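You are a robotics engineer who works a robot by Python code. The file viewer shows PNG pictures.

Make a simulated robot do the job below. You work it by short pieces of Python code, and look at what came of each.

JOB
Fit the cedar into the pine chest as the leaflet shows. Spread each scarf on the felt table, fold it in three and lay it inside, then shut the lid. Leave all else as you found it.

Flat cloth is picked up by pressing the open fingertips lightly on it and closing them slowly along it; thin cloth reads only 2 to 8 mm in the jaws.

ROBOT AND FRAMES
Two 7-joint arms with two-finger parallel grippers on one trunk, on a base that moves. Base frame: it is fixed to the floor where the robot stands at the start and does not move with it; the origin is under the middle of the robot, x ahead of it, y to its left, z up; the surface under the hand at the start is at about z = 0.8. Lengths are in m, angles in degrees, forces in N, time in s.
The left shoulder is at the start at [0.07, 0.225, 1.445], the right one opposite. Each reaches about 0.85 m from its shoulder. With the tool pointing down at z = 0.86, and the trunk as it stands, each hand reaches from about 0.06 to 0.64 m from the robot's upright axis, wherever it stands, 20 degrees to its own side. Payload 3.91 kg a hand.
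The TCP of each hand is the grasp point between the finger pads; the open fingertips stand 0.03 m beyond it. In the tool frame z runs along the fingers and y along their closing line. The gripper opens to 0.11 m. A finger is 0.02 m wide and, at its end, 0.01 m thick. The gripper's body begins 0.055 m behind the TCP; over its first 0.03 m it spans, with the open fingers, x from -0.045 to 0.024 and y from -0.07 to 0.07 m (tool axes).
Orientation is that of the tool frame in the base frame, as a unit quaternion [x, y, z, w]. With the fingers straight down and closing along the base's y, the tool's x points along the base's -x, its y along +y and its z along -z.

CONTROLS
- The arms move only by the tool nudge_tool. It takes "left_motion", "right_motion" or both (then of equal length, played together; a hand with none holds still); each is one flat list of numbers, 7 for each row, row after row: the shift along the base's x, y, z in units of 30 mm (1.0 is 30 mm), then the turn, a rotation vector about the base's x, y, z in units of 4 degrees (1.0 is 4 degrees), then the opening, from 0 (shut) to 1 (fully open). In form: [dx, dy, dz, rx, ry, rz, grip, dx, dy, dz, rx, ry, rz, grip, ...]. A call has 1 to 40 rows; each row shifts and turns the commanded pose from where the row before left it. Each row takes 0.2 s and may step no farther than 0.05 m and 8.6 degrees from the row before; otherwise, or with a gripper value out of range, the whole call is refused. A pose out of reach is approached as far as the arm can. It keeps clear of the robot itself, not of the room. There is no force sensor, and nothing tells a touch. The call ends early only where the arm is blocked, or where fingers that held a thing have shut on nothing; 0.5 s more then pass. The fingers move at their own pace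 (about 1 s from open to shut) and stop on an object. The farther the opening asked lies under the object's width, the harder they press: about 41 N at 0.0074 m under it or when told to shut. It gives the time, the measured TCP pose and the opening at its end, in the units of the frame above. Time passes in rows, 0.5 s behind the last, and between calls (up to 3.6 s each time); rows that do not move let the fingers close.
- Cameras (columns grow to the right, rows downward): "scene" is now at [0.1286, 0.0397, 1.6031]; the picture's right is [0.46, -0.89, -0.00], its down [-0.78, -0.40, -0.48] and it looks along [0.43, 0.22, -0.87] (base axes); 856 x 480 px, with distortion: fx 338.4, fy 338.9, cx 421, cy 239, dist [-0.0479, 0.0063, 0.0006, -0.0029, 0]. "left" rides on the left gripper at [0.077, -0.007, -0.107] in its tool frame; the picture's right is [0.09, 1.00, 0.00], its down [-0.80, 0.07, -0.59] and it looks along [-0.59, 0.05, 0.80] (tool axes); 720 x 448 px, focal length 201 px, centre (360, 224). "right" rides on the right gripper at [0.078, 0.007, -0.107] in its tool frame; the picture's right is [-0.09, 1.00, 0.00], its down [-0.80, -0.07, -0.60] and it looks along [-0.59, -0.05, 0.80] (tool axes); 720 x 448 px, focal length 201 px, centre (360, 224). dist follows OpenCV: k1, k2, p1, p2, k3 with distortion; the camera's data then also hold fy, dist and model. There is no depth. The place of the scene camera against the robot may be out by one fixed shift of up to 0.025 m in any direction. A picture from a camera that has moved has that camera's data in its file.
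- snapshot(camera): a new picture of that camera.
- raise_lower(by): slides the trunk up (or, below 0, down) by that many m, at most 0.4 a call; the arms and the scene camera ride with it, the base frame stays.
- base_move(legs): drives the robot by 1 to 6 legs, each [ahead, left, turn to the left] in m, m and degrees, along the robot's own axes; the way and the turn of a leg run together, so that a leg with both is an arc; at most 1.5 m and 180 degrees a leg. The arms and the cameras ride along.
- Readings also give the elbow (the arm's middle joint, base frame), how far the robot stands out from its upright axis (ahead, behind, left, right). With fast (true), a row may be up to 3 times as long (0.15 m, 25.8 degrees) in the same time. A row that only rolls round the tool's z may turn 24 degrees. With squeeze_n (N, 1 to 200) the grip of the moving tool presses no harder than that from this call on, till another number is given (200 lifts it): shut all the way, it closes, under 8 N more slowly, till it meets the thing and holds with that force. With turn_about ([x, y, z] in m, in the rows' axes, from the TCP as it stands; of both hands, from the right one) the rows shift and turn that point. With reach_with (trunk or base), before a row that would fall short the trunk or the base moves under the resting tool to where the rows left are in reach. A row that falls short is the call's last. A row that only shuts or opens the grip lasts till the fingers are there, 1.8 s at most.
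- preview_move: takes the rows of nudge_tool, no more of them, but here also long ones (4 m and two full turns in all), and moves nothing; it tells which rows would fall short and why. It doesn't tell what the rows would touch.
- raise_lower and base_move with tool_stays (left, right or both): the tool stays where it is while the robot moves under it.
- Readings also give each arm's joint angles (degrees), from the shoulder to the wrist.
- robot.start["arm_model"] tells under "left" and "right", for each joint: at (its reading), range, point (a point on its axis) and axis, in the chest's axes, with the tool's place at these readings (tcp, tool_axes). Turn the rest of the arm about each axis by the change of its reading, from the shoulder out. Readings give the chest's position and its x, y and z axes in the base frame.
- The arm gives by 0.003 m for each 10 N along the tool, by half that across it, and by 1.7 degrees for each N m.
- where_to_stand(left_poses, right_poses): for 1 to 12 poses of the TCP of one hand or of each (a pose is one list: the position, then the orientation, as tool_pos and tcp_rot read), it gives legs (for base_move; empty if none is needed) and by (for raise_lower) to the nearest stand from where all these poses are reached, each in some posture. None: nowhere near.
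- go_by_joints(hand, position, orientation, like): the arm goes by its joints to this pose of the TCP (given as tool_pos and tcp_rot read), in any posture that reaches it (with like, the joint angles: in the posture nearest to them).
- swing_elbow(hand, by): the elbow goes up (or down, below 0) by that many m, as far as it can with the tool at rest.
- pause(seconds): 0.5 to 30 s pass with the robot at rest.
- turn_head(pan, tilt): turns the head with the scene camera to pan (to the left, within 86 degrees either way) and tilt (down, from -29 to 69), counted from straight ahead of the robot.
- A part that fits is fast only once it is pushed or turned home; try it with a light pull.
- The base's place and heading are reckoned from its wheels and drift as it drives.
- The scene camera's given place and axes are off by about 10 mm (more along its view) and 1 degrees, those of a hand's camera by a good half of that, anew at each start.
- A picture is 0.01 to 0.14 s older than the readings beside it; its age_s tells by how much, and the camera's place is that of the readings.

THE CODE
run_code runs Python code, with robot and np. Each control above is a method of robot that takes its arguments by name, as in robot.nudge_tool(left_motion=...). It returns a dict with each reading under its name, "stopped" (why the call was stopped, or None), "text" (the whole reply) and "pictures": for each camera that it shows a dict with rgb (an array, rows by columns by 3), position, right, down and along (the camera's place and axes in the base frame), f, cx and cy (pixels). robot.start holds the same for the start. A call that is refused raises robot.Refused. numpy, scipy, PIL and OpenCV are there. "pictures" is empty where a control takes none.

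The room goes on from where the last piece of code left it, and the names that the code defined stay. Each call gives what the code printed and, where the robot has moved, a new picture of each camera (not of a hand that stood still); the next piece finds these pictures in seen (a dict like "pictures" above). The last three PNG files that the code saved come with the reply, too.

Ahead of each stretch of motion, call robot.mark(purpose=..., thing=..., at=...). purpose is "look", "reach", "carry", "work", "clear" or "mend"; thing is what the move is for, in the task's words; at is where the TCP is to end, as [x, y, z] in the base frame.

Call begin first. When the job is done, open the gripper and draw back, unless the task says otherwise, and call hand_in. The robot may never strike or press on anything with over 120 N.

Request:
begin()

```text
The code runs in /workdir/runs/start0.
clock: 0.0
left_tool_pos: [0.3308, 0.1772, 1.004]
left_tcp_rot: [0.001, 1.0, 0.0, -0.001]
left_grip_width: 0.11
left_joint angles: [-22.2, -1.8, -3.3, 120.8, -19.0, -99.1, 21.0]
left_elbow: [-0.025, 0.214, 1.16]
right_tool_pos: [0.3684, -0.0728, 0.9941]
right_tcp_rot: [0.0, 1.0, 0.0, -0.001]
right_grip_width: 0.11
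right_joint angles: [-7.8, 3.8, -26.6, 108.1, -1.0, -99.4, 27.8]
right_elbow: [0.047, -0.236, 1.145]
trunk travel left (down, up): [-0.94, 0.0]
robot x, y, heading: [-0.0007, -0.0006, 0.2]
stands out: [0.42, 0.26, 0.28, 0.3]
chest position: [0.0028, 0.0004, 1.4449]
chest axes: [[1.0, 0.0, -0.0019], [0.0, 1.0, -0.0003], [0.0019, 0.0003, 1.0]]
head pan, tilt: [27.5, 60.9]
at 0 s; pictures: scene, right, left
```

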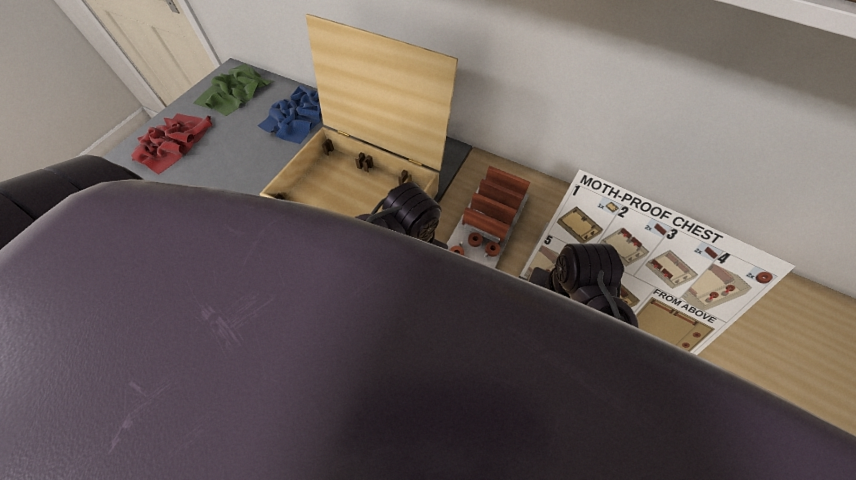

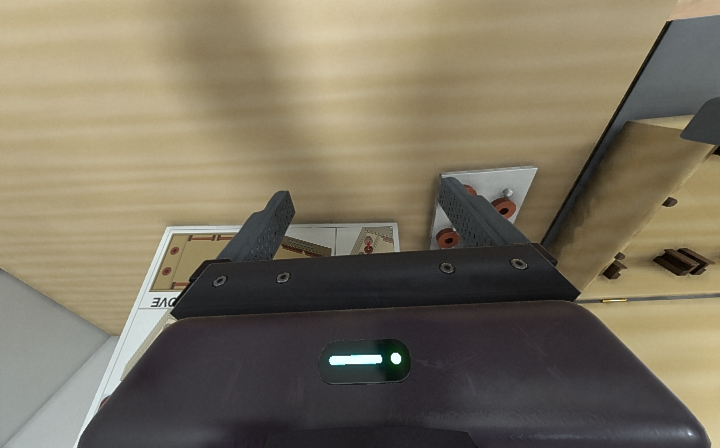

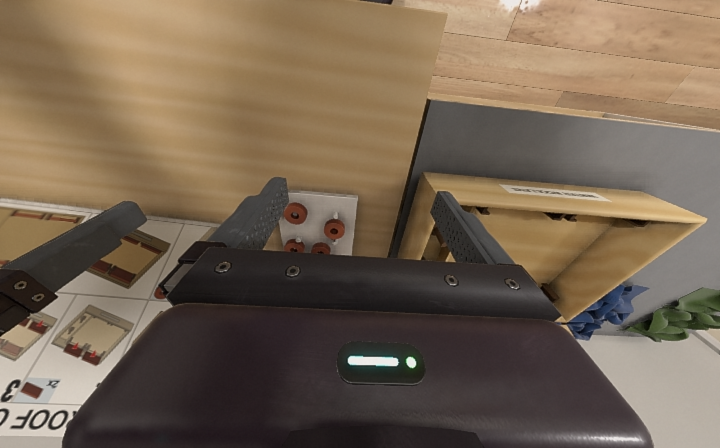

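```python
import numpy as np, cv2
from PIL import Image
s=robot.start
print(s.keys())
for k,v in s.items():
    if k not in('pictures','text'): print(k,v)
for c,p in s['pictures'].items():
    print(c,{k:v for k,v in p.items() if k!='rgb'})
def crop(p,box,sc,name):
    im=Image.fromarray(p['rgb'] if isinstance(p,dict) else p).crop(box)
    im=im.resize((int(im.width*sc),int(im.height*sc)),Image.LANCZOS); im.save(name)
crop(s['pictures']['scene'],(500,150,810,370),4,'a.png')
crop(s['pictures']['scene'],(230,0,560,280),4,'b.png')
```

```text
dict_keys(['stopped', 'text', 'clock', 'left_tool_pos', 'left_tcp_rot', 'left_grip_width', 'left_joint angles', 'left_elbow', 'right_tool_pos', 'right_tcp_rot', 'right_grip_width', 'right_joint angles', 'right_elbow', 'trunk travel left (down, up)', 'robot x, y, heading', 'stands out', 'chest position', 'chest axes', 'head pan, tilt', 'pictures', 'arm_model'])
stopped None
clock 0.0
left_tool_pos [0.3308, 0.1772, 1.004]
left_tcp_rot [0.001, 1.0, 0.0, -0.001]
left_grip_width 0.11
left_joint angles [-22.2, -1.8, -3.3, 120.8, -19.0, -99.1, 21.0]
left_elbow [-0.025, 0.214, 1.16]
right_tool_pos [0.3684, -0.0728, 0.9941]
right_tcp_rot [0.0, 1.0, 0.0, -0.001]
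right_grip_width 0.11
right_joint angles [-7.8, 3.8, -26.6, 108.1, -1.0, -99.4, 27.8]
right_elbow [0.047, -0.236, 1.145]
trunk travel left (down, up) [-0.94, 0.0]
robot x, y, heading [-0.0007, -0.0006, 0.2]
stands out [0.42, 0.26, 0.28, 0.3]
chest position [0.0028, 0.0004, 1.4449]
chest axes [[1.0, 0.0, -0.0019], [0.0, 1.0, -0.0003], [0.0019, 0.0003, 1.0]]
head pan, tilt [27.5, 60.9]
arm_model {'left': {'at': [-22.22, -1.85, -3.3, 120.76, -18.96, -99.11, 21.04], 'range': [[-66.0, 170.0], [-23.0, 147.0], [-147.0, 147.0], [2.0, 144.0], [-84.0, 84.0], [-115.0, 115.0], [-172.0, 172.0]], 'point': [[0.0672, 0.1546, 0.0004], [0.0672, 0.2246, 0.0004], [0.0334, 0.2218, -0.083], [-0.0271, 0.2139, -0.2849], [0.2574, 0.2033, -0.2613], [0.3264, 0.1767, -0.2492], [0.3266, 0.1767, -0.3042]], 'axis': [[0.0, -1.0, -0.0003], [0.9265, 0.0001, -0.3764], [0.3762, 0.032, 0.926], [-0.0413, -0.9978, 0.0512], [-0.1502, 0.0569, 0.987], [-0.3599, -0.933, -0.001], [-0.0024, -0.0001, 1.0]], 'slides': [False, False, False, False, False, False, False], 'tcp': [0.3269, 0.1767, -0.4392], 'tool_axes': [[-1.0, 0.0011, -0.0024], [0.0011, 1.0, 0.0001], [0.0024, 0.0001, -1.0]]}, 'right': {'at': [-7.81, 3.77, -26.56, 108.14, -1.04, -99.43, 27.84], 'range': [[-66.0, 170.0], [-23.0, 147.0], [-147.0, 147.0], [2.0, 144.0], [-84.0, 84.0], [-115.0, 115.0], [-172.0, 172.0]], 'point': [[0.0672, -0.1554, 0.0003], [0.0672, -0.2254, 0.0003], [0.0552, -0.2313, -0.0887], [0.0448, -0.2361, -0.2994], [0.2986, -0.1079, -0.2716], [0.364, -0.0734, -0.2591], [0.3641, -0.0734, -0.3141]], 'axis': [[0.0, -1.0, -0.0003], [-0.991, 0.0, 0.1339], [-0.1336, -0.0655, -0.9889], [0.4509, -0.8926, -0.0018], [0.1478, 0.0767, -0.986], [0.4668, -0.8844, 0.0012], [0.0029, 0.0002, -1.0]], 'slides': [False, False, False, False, False, False, False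], 'tcp': [0.3645, -0.0733, -0.4491], 'tool_axes': [[-1.0, 0.0002, -0.0029], [0.0002, 1.0, 0.0002], [0.0029, 0.0002, -1.0]]}}
scene {'position': array([0.1286, 0.0397, 1.6031]), 'right': array([ 4.613e-01, -8.873e-01, -7.000e-04]), 'down': array([-0.7762, -0.4032, -0.4847]), 'along': array([ 0.4298,  0.2241, -0.8747]), 'f': 338.4, 'cx': 421.0, 'cy': 239.0, 'fy': 338.9, 'dist': array([-0.0479,  0.0063,  0.0006, -0.0029,  0.    ]), 'model': 'radial', 'age_s': 0.02}
right {'position': array([ 0.2917, -0.0657,  1.1015]), 'right': array([ 8.88e-02,  9.96e-01, -5.00e-04]), 'down': array([ 0.8018, -0.0712,  0.5932]), 'along': array([ 0.5908, -0.0531, -0.8051]), 'f': 200.7, 'cx': 360.0, 'cy': 224.0, 'age_s': 0.027}
left {'position': array([0.2552, 0.1709, 1.1105]), 'right': array([-0.0864,  0.9962, -0.    ]), 'down': array([0.8024, 0.0696, 0.5927]), 'along': array([ 0.5905,  0.0512, -0.8055]), 'f': 200.7, 'cx': 360.0, 'cy': 224.0, 'age_s': 0.044}
at 0 s; pictures: a.png, b.png
```

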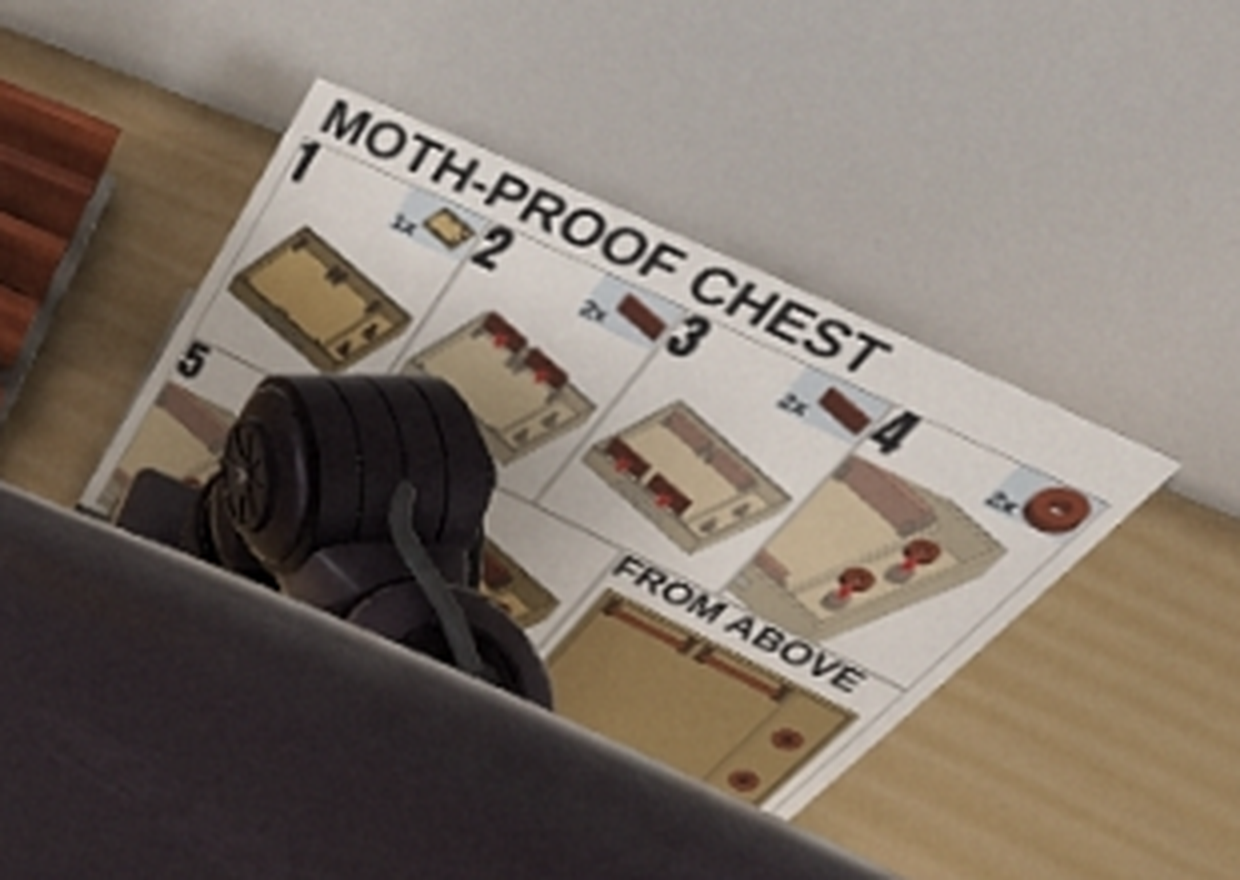

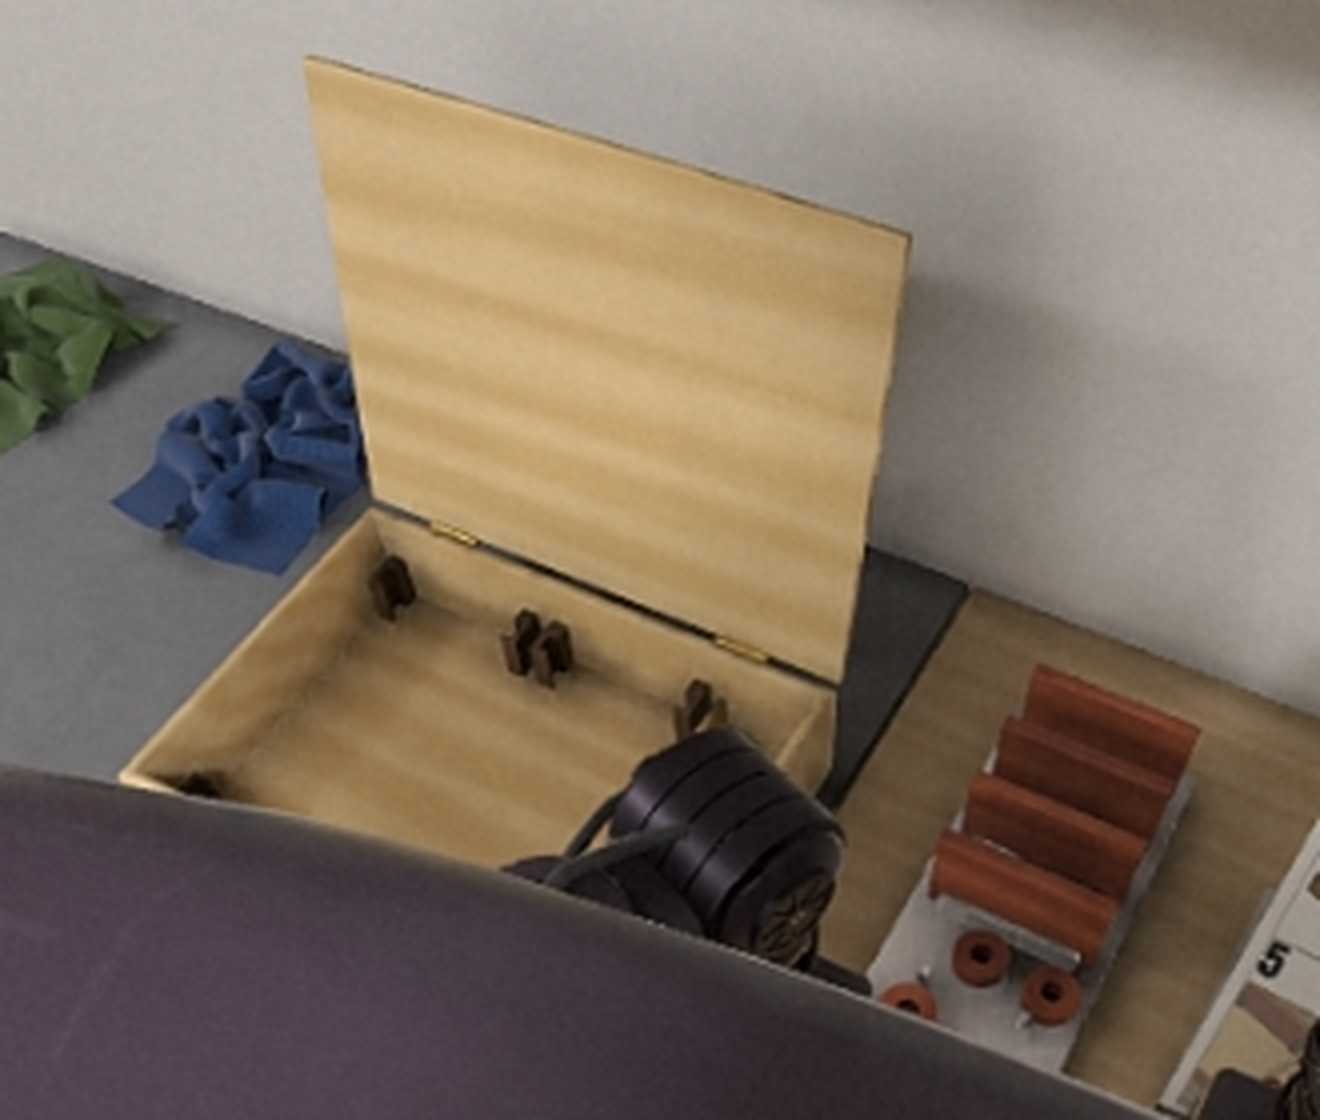

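```python
def cropr(p,box,sc,name,rot=0):
    im=Image.fromarray(p['rgb'] if isinstance(p,dict) else p).crop(box)
    im=im.resize((int(im.width*sc),int(im.height*sc)),Image.LANCZOS).rotate(rot,expand=True); im.save(name)
cropr(s['pictures']['right'],(90,150,560,420),3,'a.png',180)
cropr(s['pictures']['left'],(0,170,380,448),3.5,'b.png',180)
cropr(s['pictures']['left'],(380,80,720,360),3.5,'c.png',180)
```

```text
at 0 s; pictures: a.png, b.png, c.png
```

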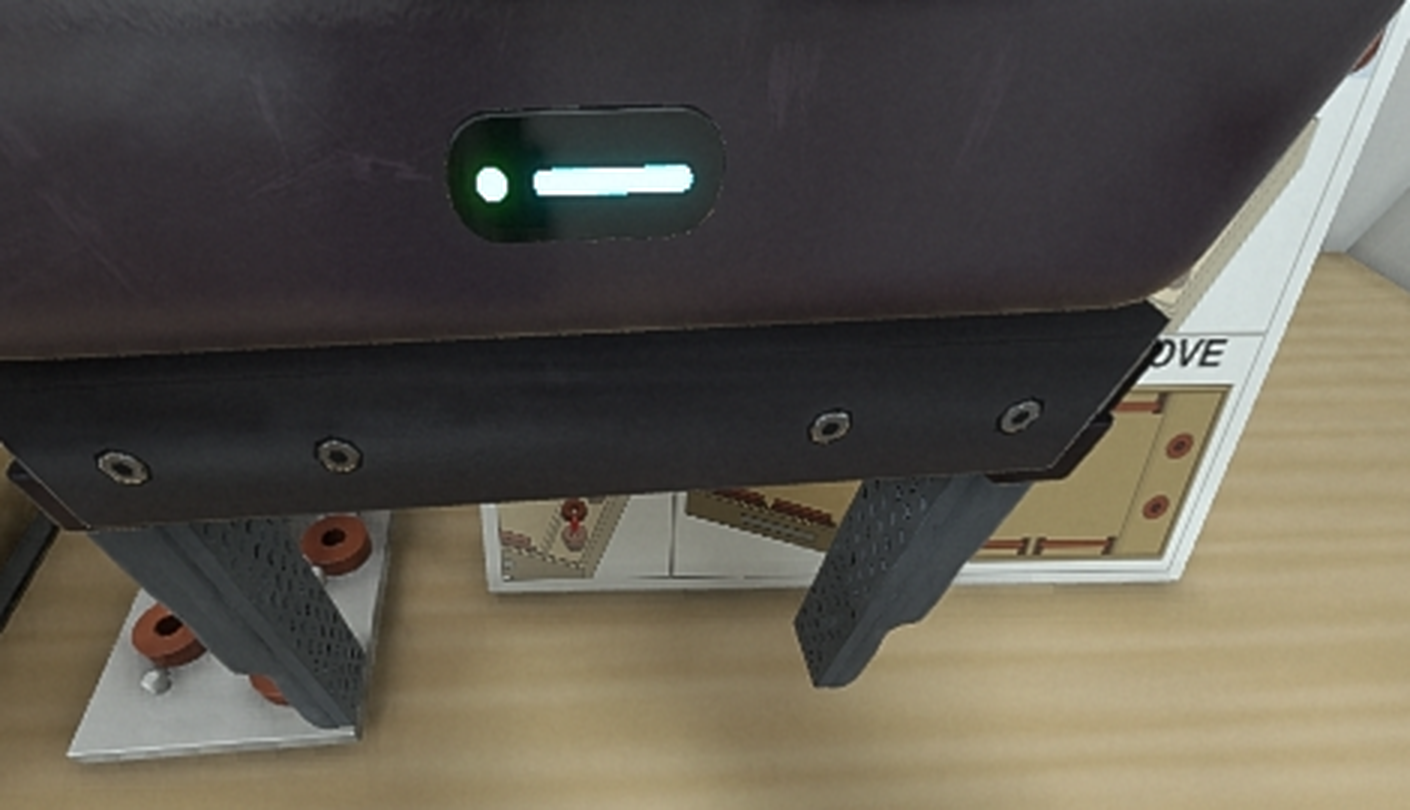

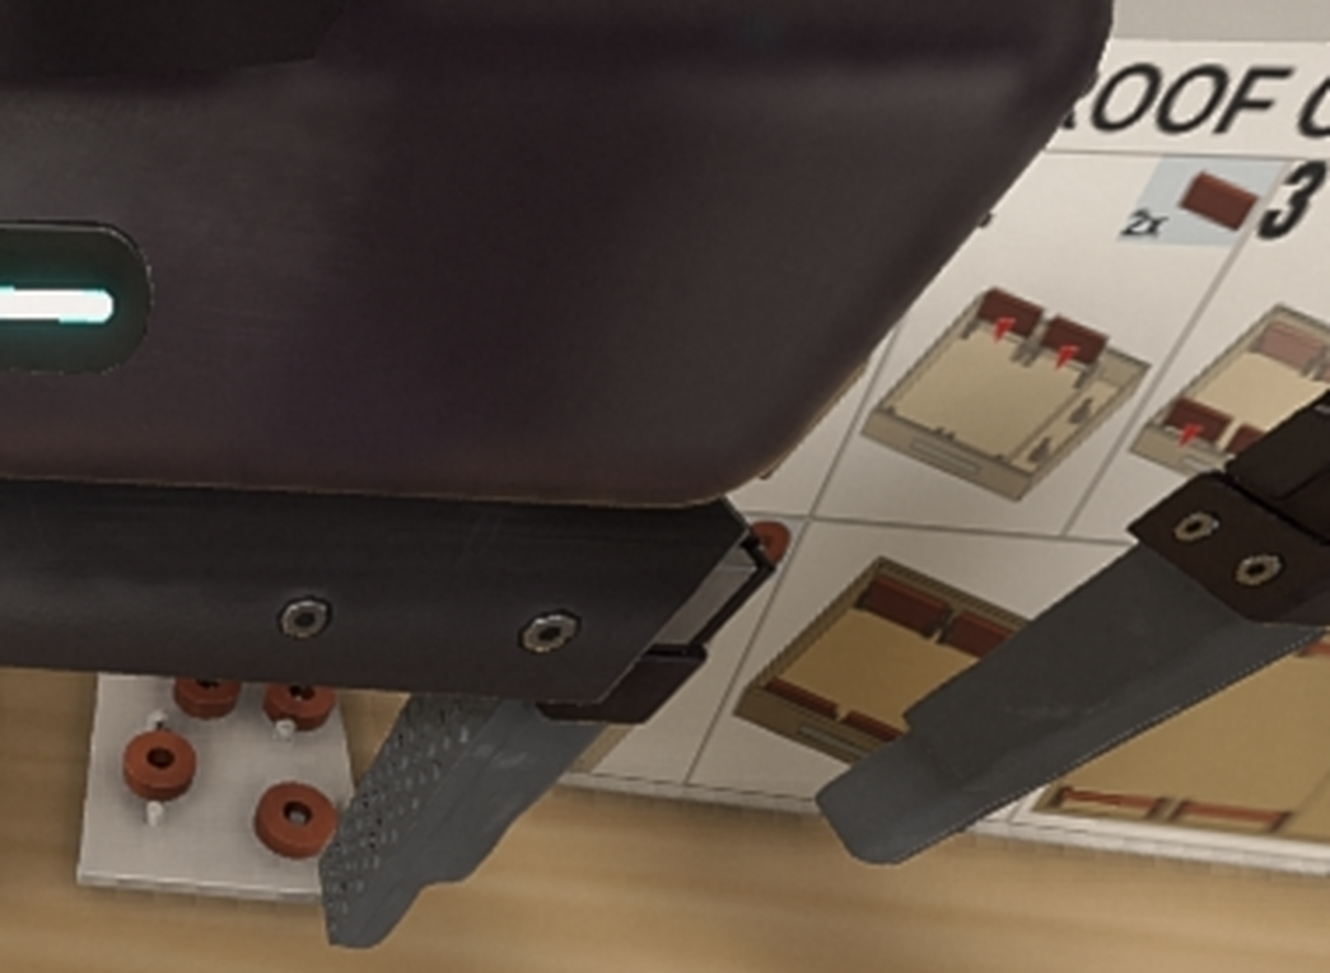

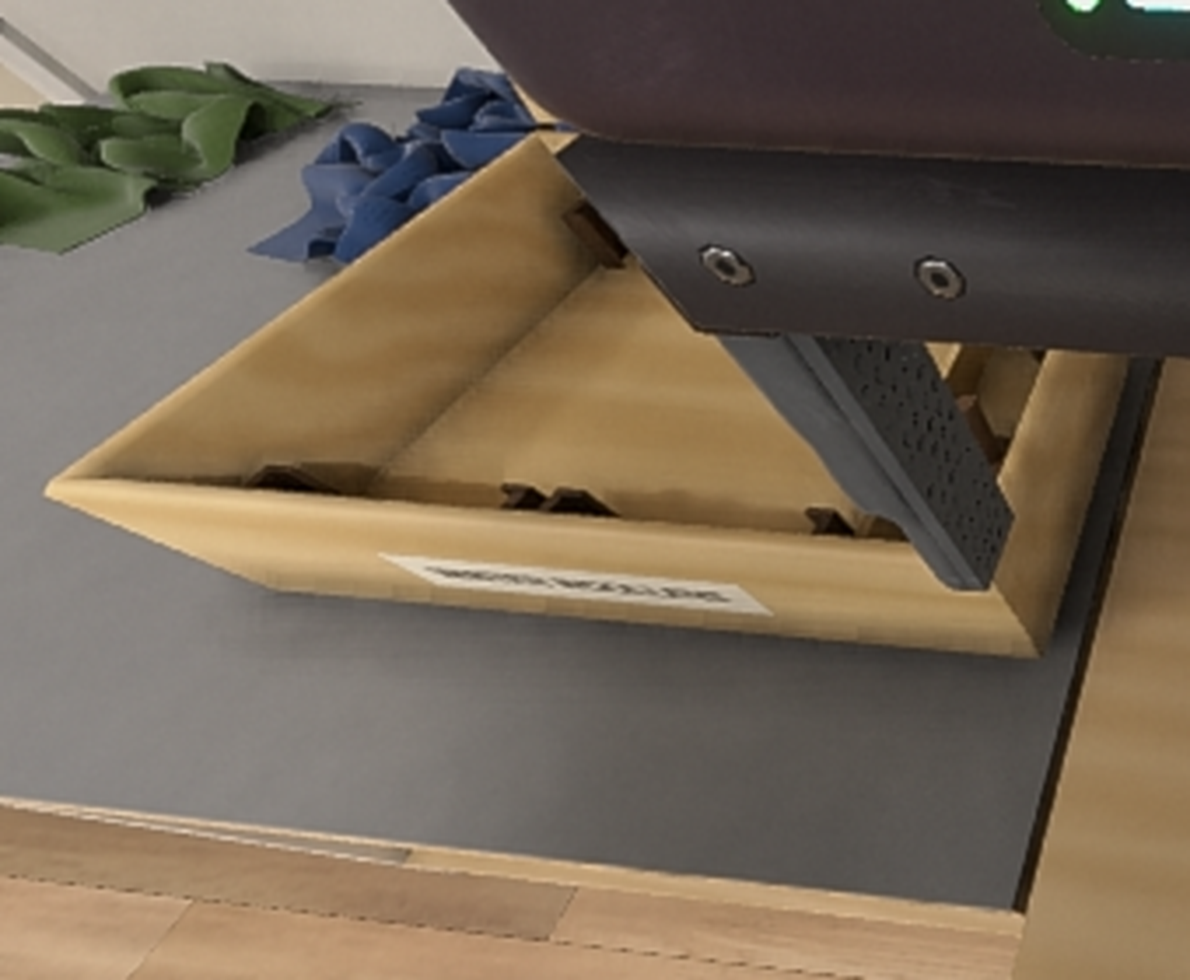

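```python
from scipy.spatial.transform import Rotation as R
def Kd(p):
    K=np.array([[p['f'],0,p['cx']],[0,p.get('fy',p['f']),p['cy']],[0,0,1.]])
    d=np.array(p['dist'],float) if 'dist' in p else np.zeros(5)
    return K,d
def Rm(p):
    M=np.array([p['right'],p['down'],p['along']],float).T
    U,_,Vt=np.linalg.svd(M); return U@Vt
def ray(p,uv):
    K,d=Kd(p)
    n=cv2.undistortPointsIter(np.array([[uv]],float),K,d,None,None,(cv2.TERM_CRITERIA_COUNT|cv2.TERM_CRITERIA_EPS,50,1e-9))[0,0]
    v=Rm(p)@np.array([n[0],n[1],1.]); return np.array(p['position'],float),v/np.linalg.norm(v)
def onz(p,uv,z):
    o,v=ray(p,uv); return o+v*(z-o[2])/v[2]
def proj(p,X):
    K,d=Kd(p); X=np.atleast_2d(np.array(X,float))
    Xc=(X-np.array(p['position']))@Rm(p)
    uv,_=cv2.projectPoints(Xc.reshape(-1,1,3),np.zeros(3),np.zeros(3),K,d)
    return uv.reshape(-1,2)
def tri(obs):
    A=np.zeros((3,3));b=np.zeros(3);rs=[]
    for p,uv in obs:
        o,v=ray(p,uv);M=np.eye(3)-np.outer(v,v);A+=M;b+=M@o;rs.append((o,M))
    X=np.linalg.solve(A,b)
    return X,[float(np.linalg.norm(M@(X-o))) for o,M in rs]
np.set_printoptions(precision=4,suppress=True,linewidth=160)
S0,L0,R0=[s['pictures'][k] for k in('scene','left','right')]
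def grid(p,box,sc,name,step=10,pts=None):
    from PIL import ImageDraw
    a=p['rgb'] if isinstance(p,dict) else p
    im=Image.fromarray(a).crop(box); im=im.resize((int(im.width*sc),int(im.height*sc)),Image.BICUBIC)
    d=ImageDraw.Draw(im)
    if step:
      for u in range((box[0]//step+1)*step,box[2],step):
        x=(u+.5-box[0])*sc; d.line([(x,0),(x,8)],fill=(255,255,0)); d.text((x+2,8),str(u),fill=(255,255,0))
        for v in range((box[1]//step+1)*step,box[3],step):
            y=(v+.5-box[1])*sc; d.ellipse([x-1,y-1,x+1,y+1],fill=(0,255,255))
      for v in range((box[1]//step+1)*step,box[3],step):
        y=(v+.5-box[1])*sc; d.line([(0,y),(8,y)],fill=(255,255,0)); d.text((10,y-5),str(v),fill=(255,255,0))
    if pts is not None:
        for u,v in pts:
            x=(u+.5-box[0])*sc;y=(v+.5-box[1])*sc; d.line([(x-5,y),(x+5,y)],fill=(0,255,0)); d.line([(x,y-5),(x,y+5)],fill=(0,255,0))
    im.save(name)
grid(S0,(430,155,550,275),9,'a.png')
grid(L0,(270,170,380,270),10,'b.png')
grid(R0,(420,150,550,260),9,'c.png')
for n,uv in dict(tableback=(472,147),feltfar=(232,58),red=(172,142),green=(233,90),blue=(292,115)).items(): print(n,onz(S0,uv,0.8))
for n,uv in dict(corner=(446,13),feltc=(428,100),felt2=(719,132)).items(): print(n,onz(L0,uv,0.8))
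```

```text
tableback [0.8986 0.2555 0.8   ]
feltfar [0.9096 1.2954 0.8   ]
red [0.4697 1.1483 0.8   ]
green [0.7616 1.1492 0.8   ]
blue [0.7523 0.8657 0.8   ]
corner [0.1921 0.2589 0.8   ]
feltc [0.2725 0.2625 0.8   ]
felt2 [0.2748 0.6902 0.8   ]
at 0 s; pictures: a.png, b.png, c.png
```

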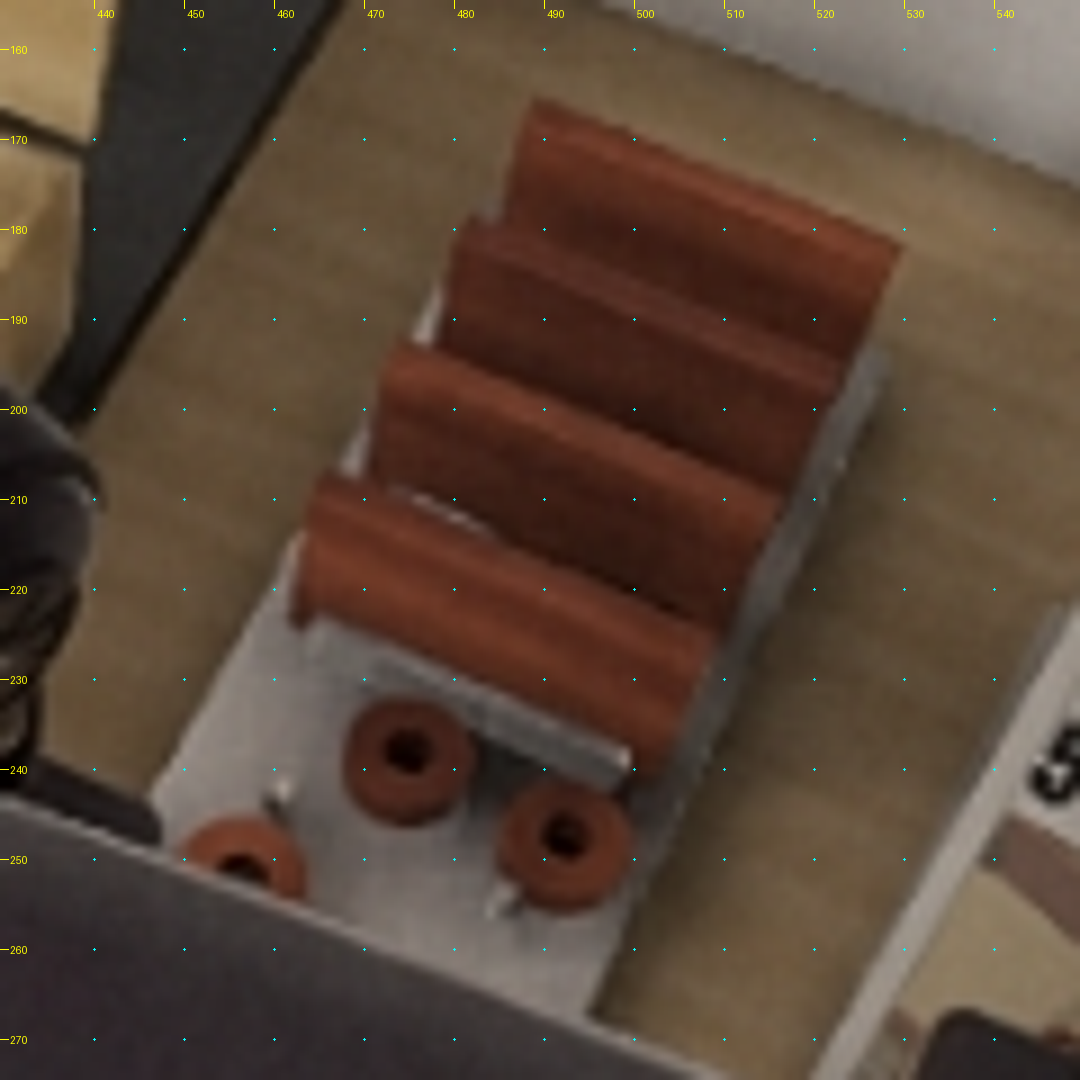

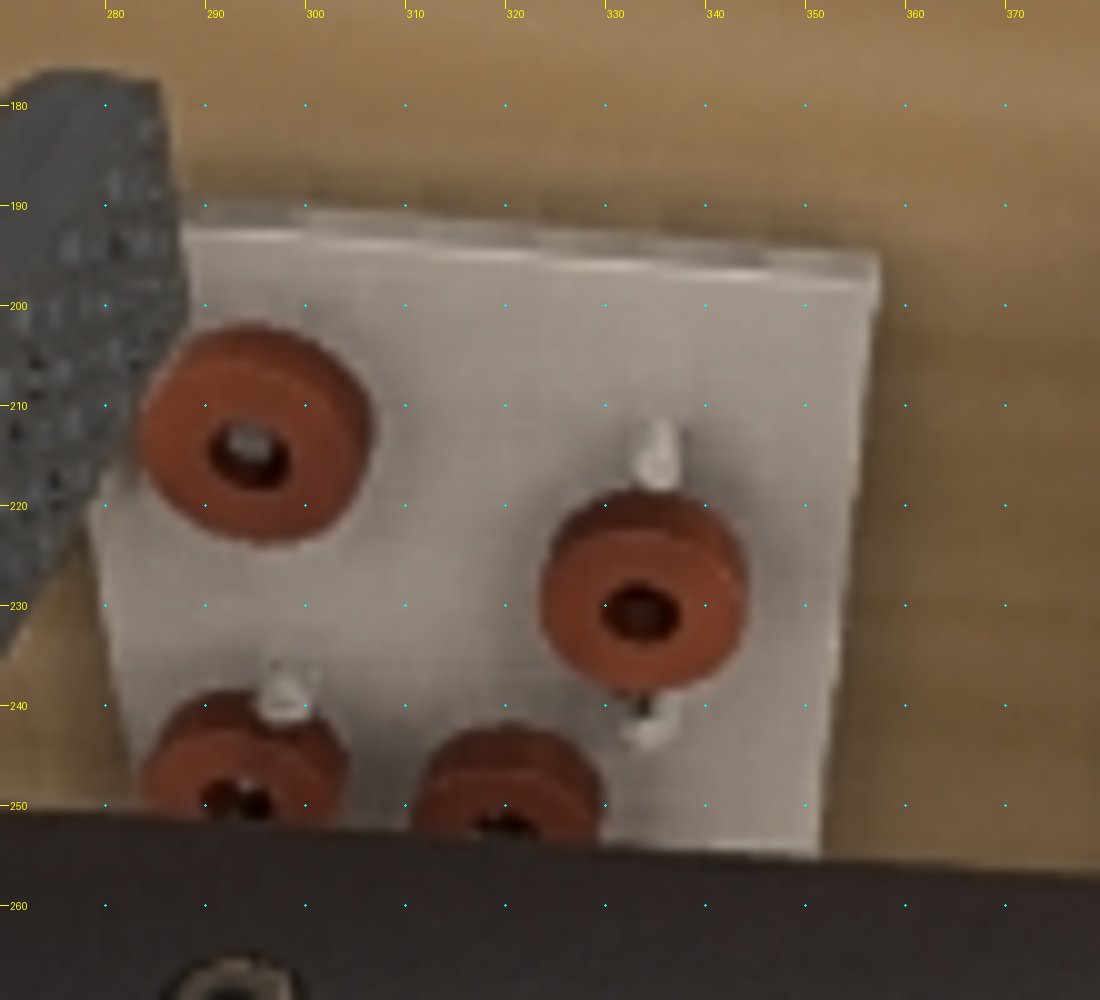

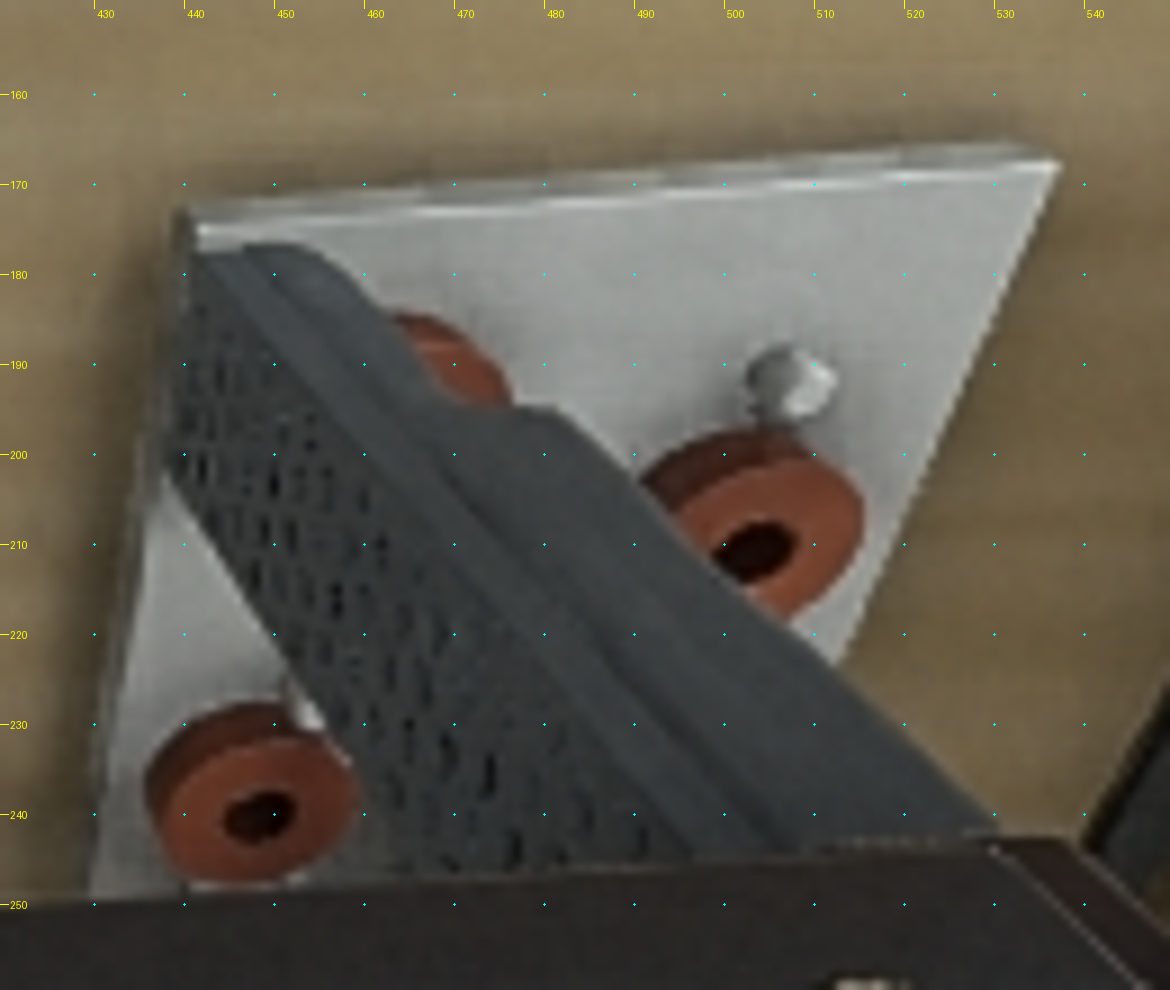

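```python
print('ringB',tri([(L0,(333.5,230.6)),(R0,(503.3,210.8))]),tri([(L0,(333.5,230.6)),(R0,(503.3,210.8)),(S0,(456,251.5))]))
print('ringC',tri([(L0,(293.2,249.7)),(R0,(448.3,240.2))]),tri([(L0,(293.2,249.7)),(R0,(448.3,240.2)),(S0,(492,247.5))]))
print('ringD',tri([(L0,(320,252.3)),(S0,(475,238))]))
print('tray corner',tri([(L0,(357,198.5)),(R0,(537,168))]))
print('pin',tri([(L0,(335,216)),(R0,(509,193))]))
grid(S0,(250,110,450,230),6,'a.png')
grid(L0,(400,150,720,340),4,'b.png')
grid(R0,(540,90,720,330),5,'c.png')
```

```text
ringB (array([0.4798, 0.1434, 0.8334]), [0.002384760193979015, 0.002384760193979052]) (array([0.4966, 0.1444, 0.8273]), [0.011945063111738508, 0.010677753375418788, 0.020173963624195598])
ringC (array([0.5334, 0.0673, 0.8336]), [0.002961131449915061, 0.002961131449915068]) (array([0.5549, 0.0664, 0.8232]), [0.012057435639164987, 0.010458390591526104, 0.01755369234923423])
ringD (array([0.6056, 0.112 , 0.7679]), [0.009216045990755803, 0.009216045990755803])
tray corner (array([0.4199, 0.1802, 0.8179]), [0.001732960474344967, 0.0017329604743449353])
pin (array([0.4513, 0.1453, 0.8287]), [0.002143132051991749, 0.0021431320519914618])
at 0 s; pictures: a.png, b.png, c.png
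```

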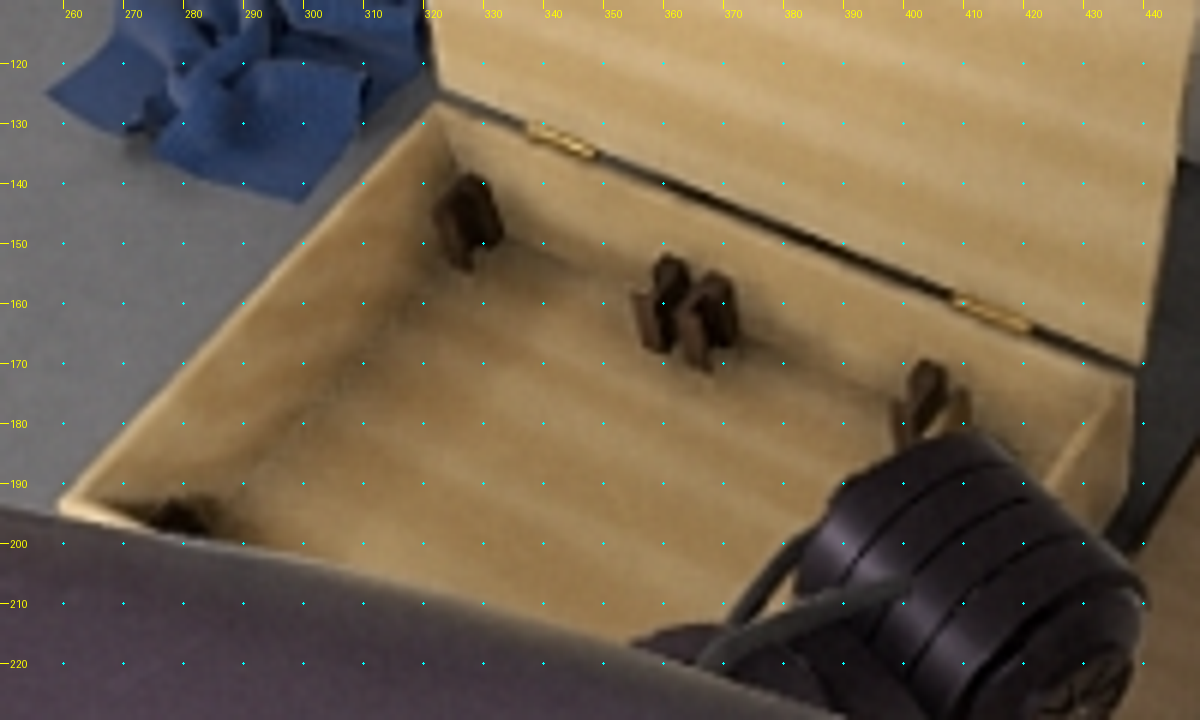

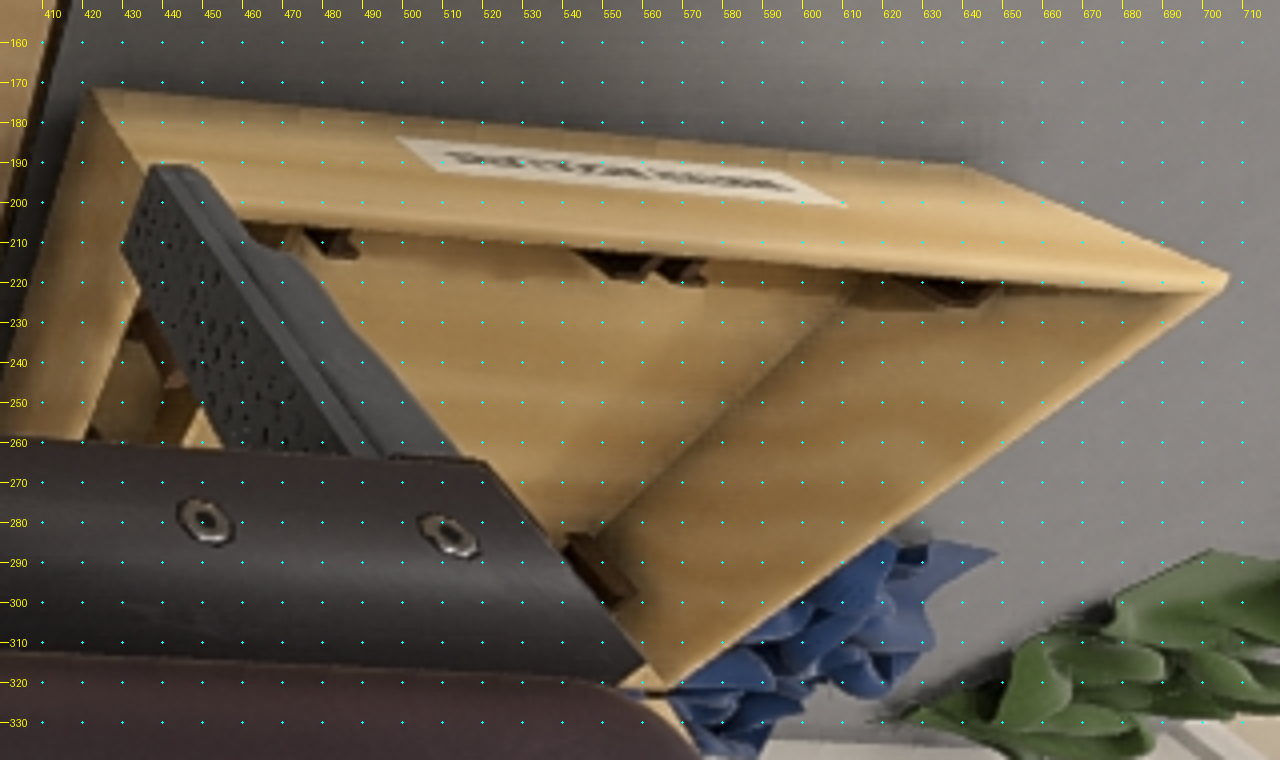

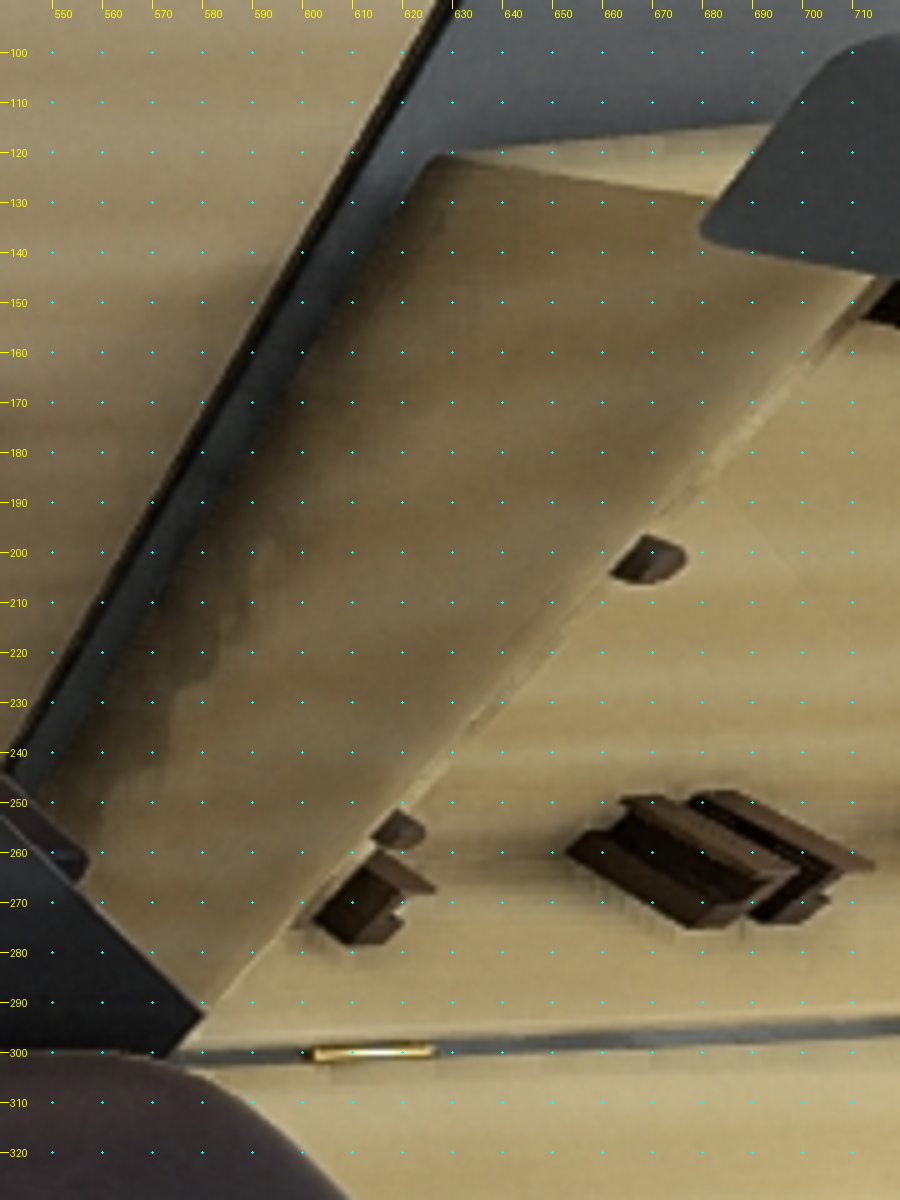

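```python
import time
for uv in [(140,181),(260,196),(350,217),(445,247),(560,296),(690,353),(850,430)]:
    o,v=ray(S0,uv); print(uv,'az',np.degrees(np.arctan2(v[1],v[0])).round(1),'el',np.degrees(np.arcsin(v[2])).round(1), onz(S0,uv,0.8))
print('chest FL top',tri([(L0,(706,219)),(S0,(259,193))]))
print('chest BL top',tri([(L0,(566,322)),(S0,(322,126))]))
print('chest FR bottom',tri([(L0,(423,171.5)),(R0,(627,120))]))
print('chest FL bottom',onz(L0,(642,191),0.81))
print('hinge R',tri([(S0,(415,162)),(R0,(614,300))]))
for z in (0.86,0.88):
  for uv in [(466,207),(509,225),(489,165),(530,182)]: print(uv,onz(S0,uv,z))
print([m for m in dir(robot) if not m.startswith('_')])
```

```text
(140, 181) az 80.6 el -36.5 [0.3056 1.1103 0.8   ]
(260, 196) az 66.3 el -46.7 [0.4333 0.7328 0.8   ]
(350, 217) az 48.7 el -55.4 [0.4939 0.4556 0.8   ]
(445, 247) az 18.8 el -62.1 [0.5312 0.1771 0.8   ]
(560, 296) az -23.6 el -60.8 [ 0.5394 -0.1396  0.8   ]
(690, 353) az -50.3 el -50.9 [ 0.5446 -0.4623  0.8   ]
(850, 430) az -64.7 el -40.1 [ 0.5361 -0.8218  0.8   ]
chest FL top (array([0.3897, 0.6659, 0.8848]), [0.01677722408079108, 0.016777224080791072])
chest BL top (array([0.691 , 0.6893, 0.8666]), [0.013795120790172019, 0.013795120790172042])
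chest FR bottom (array([0.3683, 0.2807, 0.8064]), [0.001151514758760375, 0.0011515147587602126])
chest FL bottom [0.3674 0.65   0.81  ]
hinge R (array([0.6628, 0.349 , 0.9001]), [0.014769514233245707, 0.014769514233245813])
(466, 207) [0.6349 0.1688 0.86  ]
(509, 225) [0.6352 0.0474 0.86  ]
(489, 165) [0.7994 0.1685 0.86  ]
(530, 182) [0.7957 0.0434 0.86  ]
(466, 207) [0.6213 0.1653 0.88  ]
(509, 225) [0.6216 0.0472 0.88  ]
(489, 165) [0.7814 0.165  0.88  ]
(530, 182) [0.7777 0.0433 0.88  ]
['Refused', 'start']
at 0 s; pictures: none, as the robot has not moved
```

```python
import pickle,os
Q0=R.from_quat([0,1,0,0])
def ori(yaw=0,pitch=0,roll=0):
    # pitch>0: fingers lean toward the tool's -x side (ahead, for yaw 0); roll about that axis
    return R.from_euler('z',yaw,degrees=True)*R.from_euler('y',-pitch,degrees=True)*R.from_euler('x',roll,degrees=True)*Q0
ST=dict(s); LOG=[]; CMD={}
def sync(h):
    CMD[h]=[np.array(ST[h+'_tool_pos'],float),R.from_quat(ST[h+'_tcp_rot']),CMD[h][2] if h in CMD else 1.0]
sync('left');sync('right')
PIC={}
def note(r):
    for k,v in r.items():
        if k not in('pictures','text'): ST[k]=v
    for c,p in r.get('pictures',{}).items():
        q=dict(p); q['cam']=c; q['st']={k:v for k,v in ST.items() if k not in('pictures','text','arm_model')}; q['id']=len(LOG); LOG.append(q); PIC[c]=q
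    return r
note(s)
def snap(c):
    note(robot.snapshot(camera=c)); return PIC[c]
def show(r=None):
    print('stopped:',r['stopped'] if r else None,'| t',ST['clock'],'| base',ST['robot x, y, heading'],'trunk',ST['trunk travel left (down, up)'],'out',ST['stands out'])
    for h in('left','right'):
        print(h,ST[h+'_tool_pos'],ST[h+'_tcp_rot'],'w',ST[h+'_grip_width'],'err mm',((np.array(ST[h+'_tool_pos'])-CMD[h][0])*1000).round(1),'deg',np.degrees((R.from_quat(ST[h+'_tcp_rot'])*CMD[h][1].inv()).as_rotvec()).round(1),'j',ST[h+'_joint angles'],'elb',ST[h+'_elbow'])
    print('pics',{c:p['id'] for c,p in PIC.items()})
def plan(h,wps,v=0.04,w=8.0,blend=0.04,ease=True,start=None):
    """wps: list of (pos|None, rot|None, grip|None[, v]); gives poses, one for each row, corners rounded"""
    p,r,g=start or CMD[h]; P=[np.array(p,float)];Rr=[r];G=[g];V=[]
    for wp in wps:
        P.append(np.array(wp[0],float) if wp[0] is not None else P[-1]); Rr.append(wp[1] if wp[1] is not None else Rr[-1]); G.append(wp[2] if len(wp)>2 and wp[2] is not None else G[-1]); V.append(wp[3] if len(wp)>3 else v)
    n=len(wps); D=[np.linalg.norm(P[i+1]-P[i]) for i in range(n)]
    T=[max(D[i]/V[i],np.degrees((Rr[i+1]*Rr[i].inv()).magnitude())/w,1e-3 if abs(G[i+1]-G[i])<1e-6 else 0.5) for i in range(n)]
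    C=np.r_[0,np.cumsum(T)]
    def lin(t):
        i=min(max(np.searchsorted(C,t,side='right')-1,0),n-1); a=min(max((t-C[i])/T[i],0),1)
        return P[i]+(P[i+1]-P[i])*a,R.from_rotvec((Rr[i+1]*Rr[i].inv()).as_rotvec()*a)*Rr[i],G[i]+(G[i+1]-G[i])*a
    def at(t):
        p,r,g=lin(t)
        for k in range(1,n):
            if D[k-1]<1e-6 or D[k]<1e-6 or blend<=0: continue
            b=min(blend,D[k-1]/2,D[k]/2); t0=C[k]-T[k-1]*b/D[k-1]; t1=C[k]+T[k]*b/D[k]
            if t0<t<t1:
                a=0.5*(t-t0)/(C[k]-t0) if t<C[k] else 0.5+0.5*(t-C[k])/(t1-C[k])
                p=(1-a)**2*lin(t0)[0]+2*a*(1-a)*P[k]+a*a*lin(t1)[0]
        return p,r,g
    tot=C[-1]
    if ease and tot>2:
        N=int(np.ceil(tot+1.0)); st=np.ones(N); st[0]=st[-1]=0.5
    else:
        N=max(1,int(np.ceil(tot-1e-6))); st=np.ones(N)
    ts=np.cumsum(st)/st.sum()*tot
    return [at(t) for t in ts]
def torows(h,poses,start=None):
    p,r,g=start or CMD[h]; out=[]
    for q,rr,gg in poses:
        out+=list((q-p)/0.03)+list(np.degrees((rr*r.inv()).as_rotvec())/4)+[float(min(max(gg,0),1))]; p,r=q,rr
    return [float(x) for x in out]
def run(L=None,Rt=None,quiet=False,**kw):
    d={h:list(x) for h,x in(('left',L),('right',Rt)) if x}
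    N=max(len(x) for x in d.values())
    for h in d: d[h]+=[d[h][-1]]*(N-len(d[h]))
    for a in range(0,N,40):
        r=note(robot.nudge_tool(**{h+'_motion':torows(h,d[h][a:a+40]) for h in d},**kw))
        for h in d: CMD[h]=list(d[h][a:a+40][-1])
        if r['stopped']:
            print('STOPPED',r['stopped']); print(r['text'][:600]); break
    if not quiet: show(r)
    return r
def prev(L=None,Rt=None):
    d={h:list(x) for h,x in(('left',L),('right',Rt)) if x}
    N=max(len(x) for x in d.values())
    for h in d: d[h]+=[d[h][-1]]*(N-len(d[h]))
    r=robot.preview_move(**{h+'_motion':torows(h,d[h]) for h in d}); return r['text']
def pose(p,r): return [float(x) for x in p]+[float(x) for x in r.as_quat()]
for yaw in(90,-90):
    print(yaw,prev(plan('left',[((0.5,0.11,1.02),ori(yaw),0.4),((0.59,0.11,0.95),None,None),((0.59,0.11,0.86),None,None)])))
    ps=[pose(p,ori(yaw)) for p in[(0.745,0.106,0.86),(0.745,0.106,0.98),(0.45,0.08,0.83),(0.62,0.56,0.86),(0.62,0.56,1.0),(0.40,0.56,0.86),(0.40,0.40,0.86)]]
    print(robot.where_to_stand(left_poses=ps)['text'])
grid(L0,(320,0,720,150),3.5,'a.png',step=20)
```

```text
90 every row is in reach
legs: [[0.0, 0.0, -30.0]]
by: -0.3
-90 left hand would fall short: row 2, 3, 4, 5, 6, 7, 8, 9, 10, 11, 12 (row 2: the arm would meet the robot's body; short by 0.016 m and 8.0 degrees; another posture of the arm reaches the last pose; with reach_with the robot looks for a place from which the rows are in reach)
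legs: [[0.0, 0.0, -30.0]]
by: -0.3
at 0 s; pictures: scene, a.png
```

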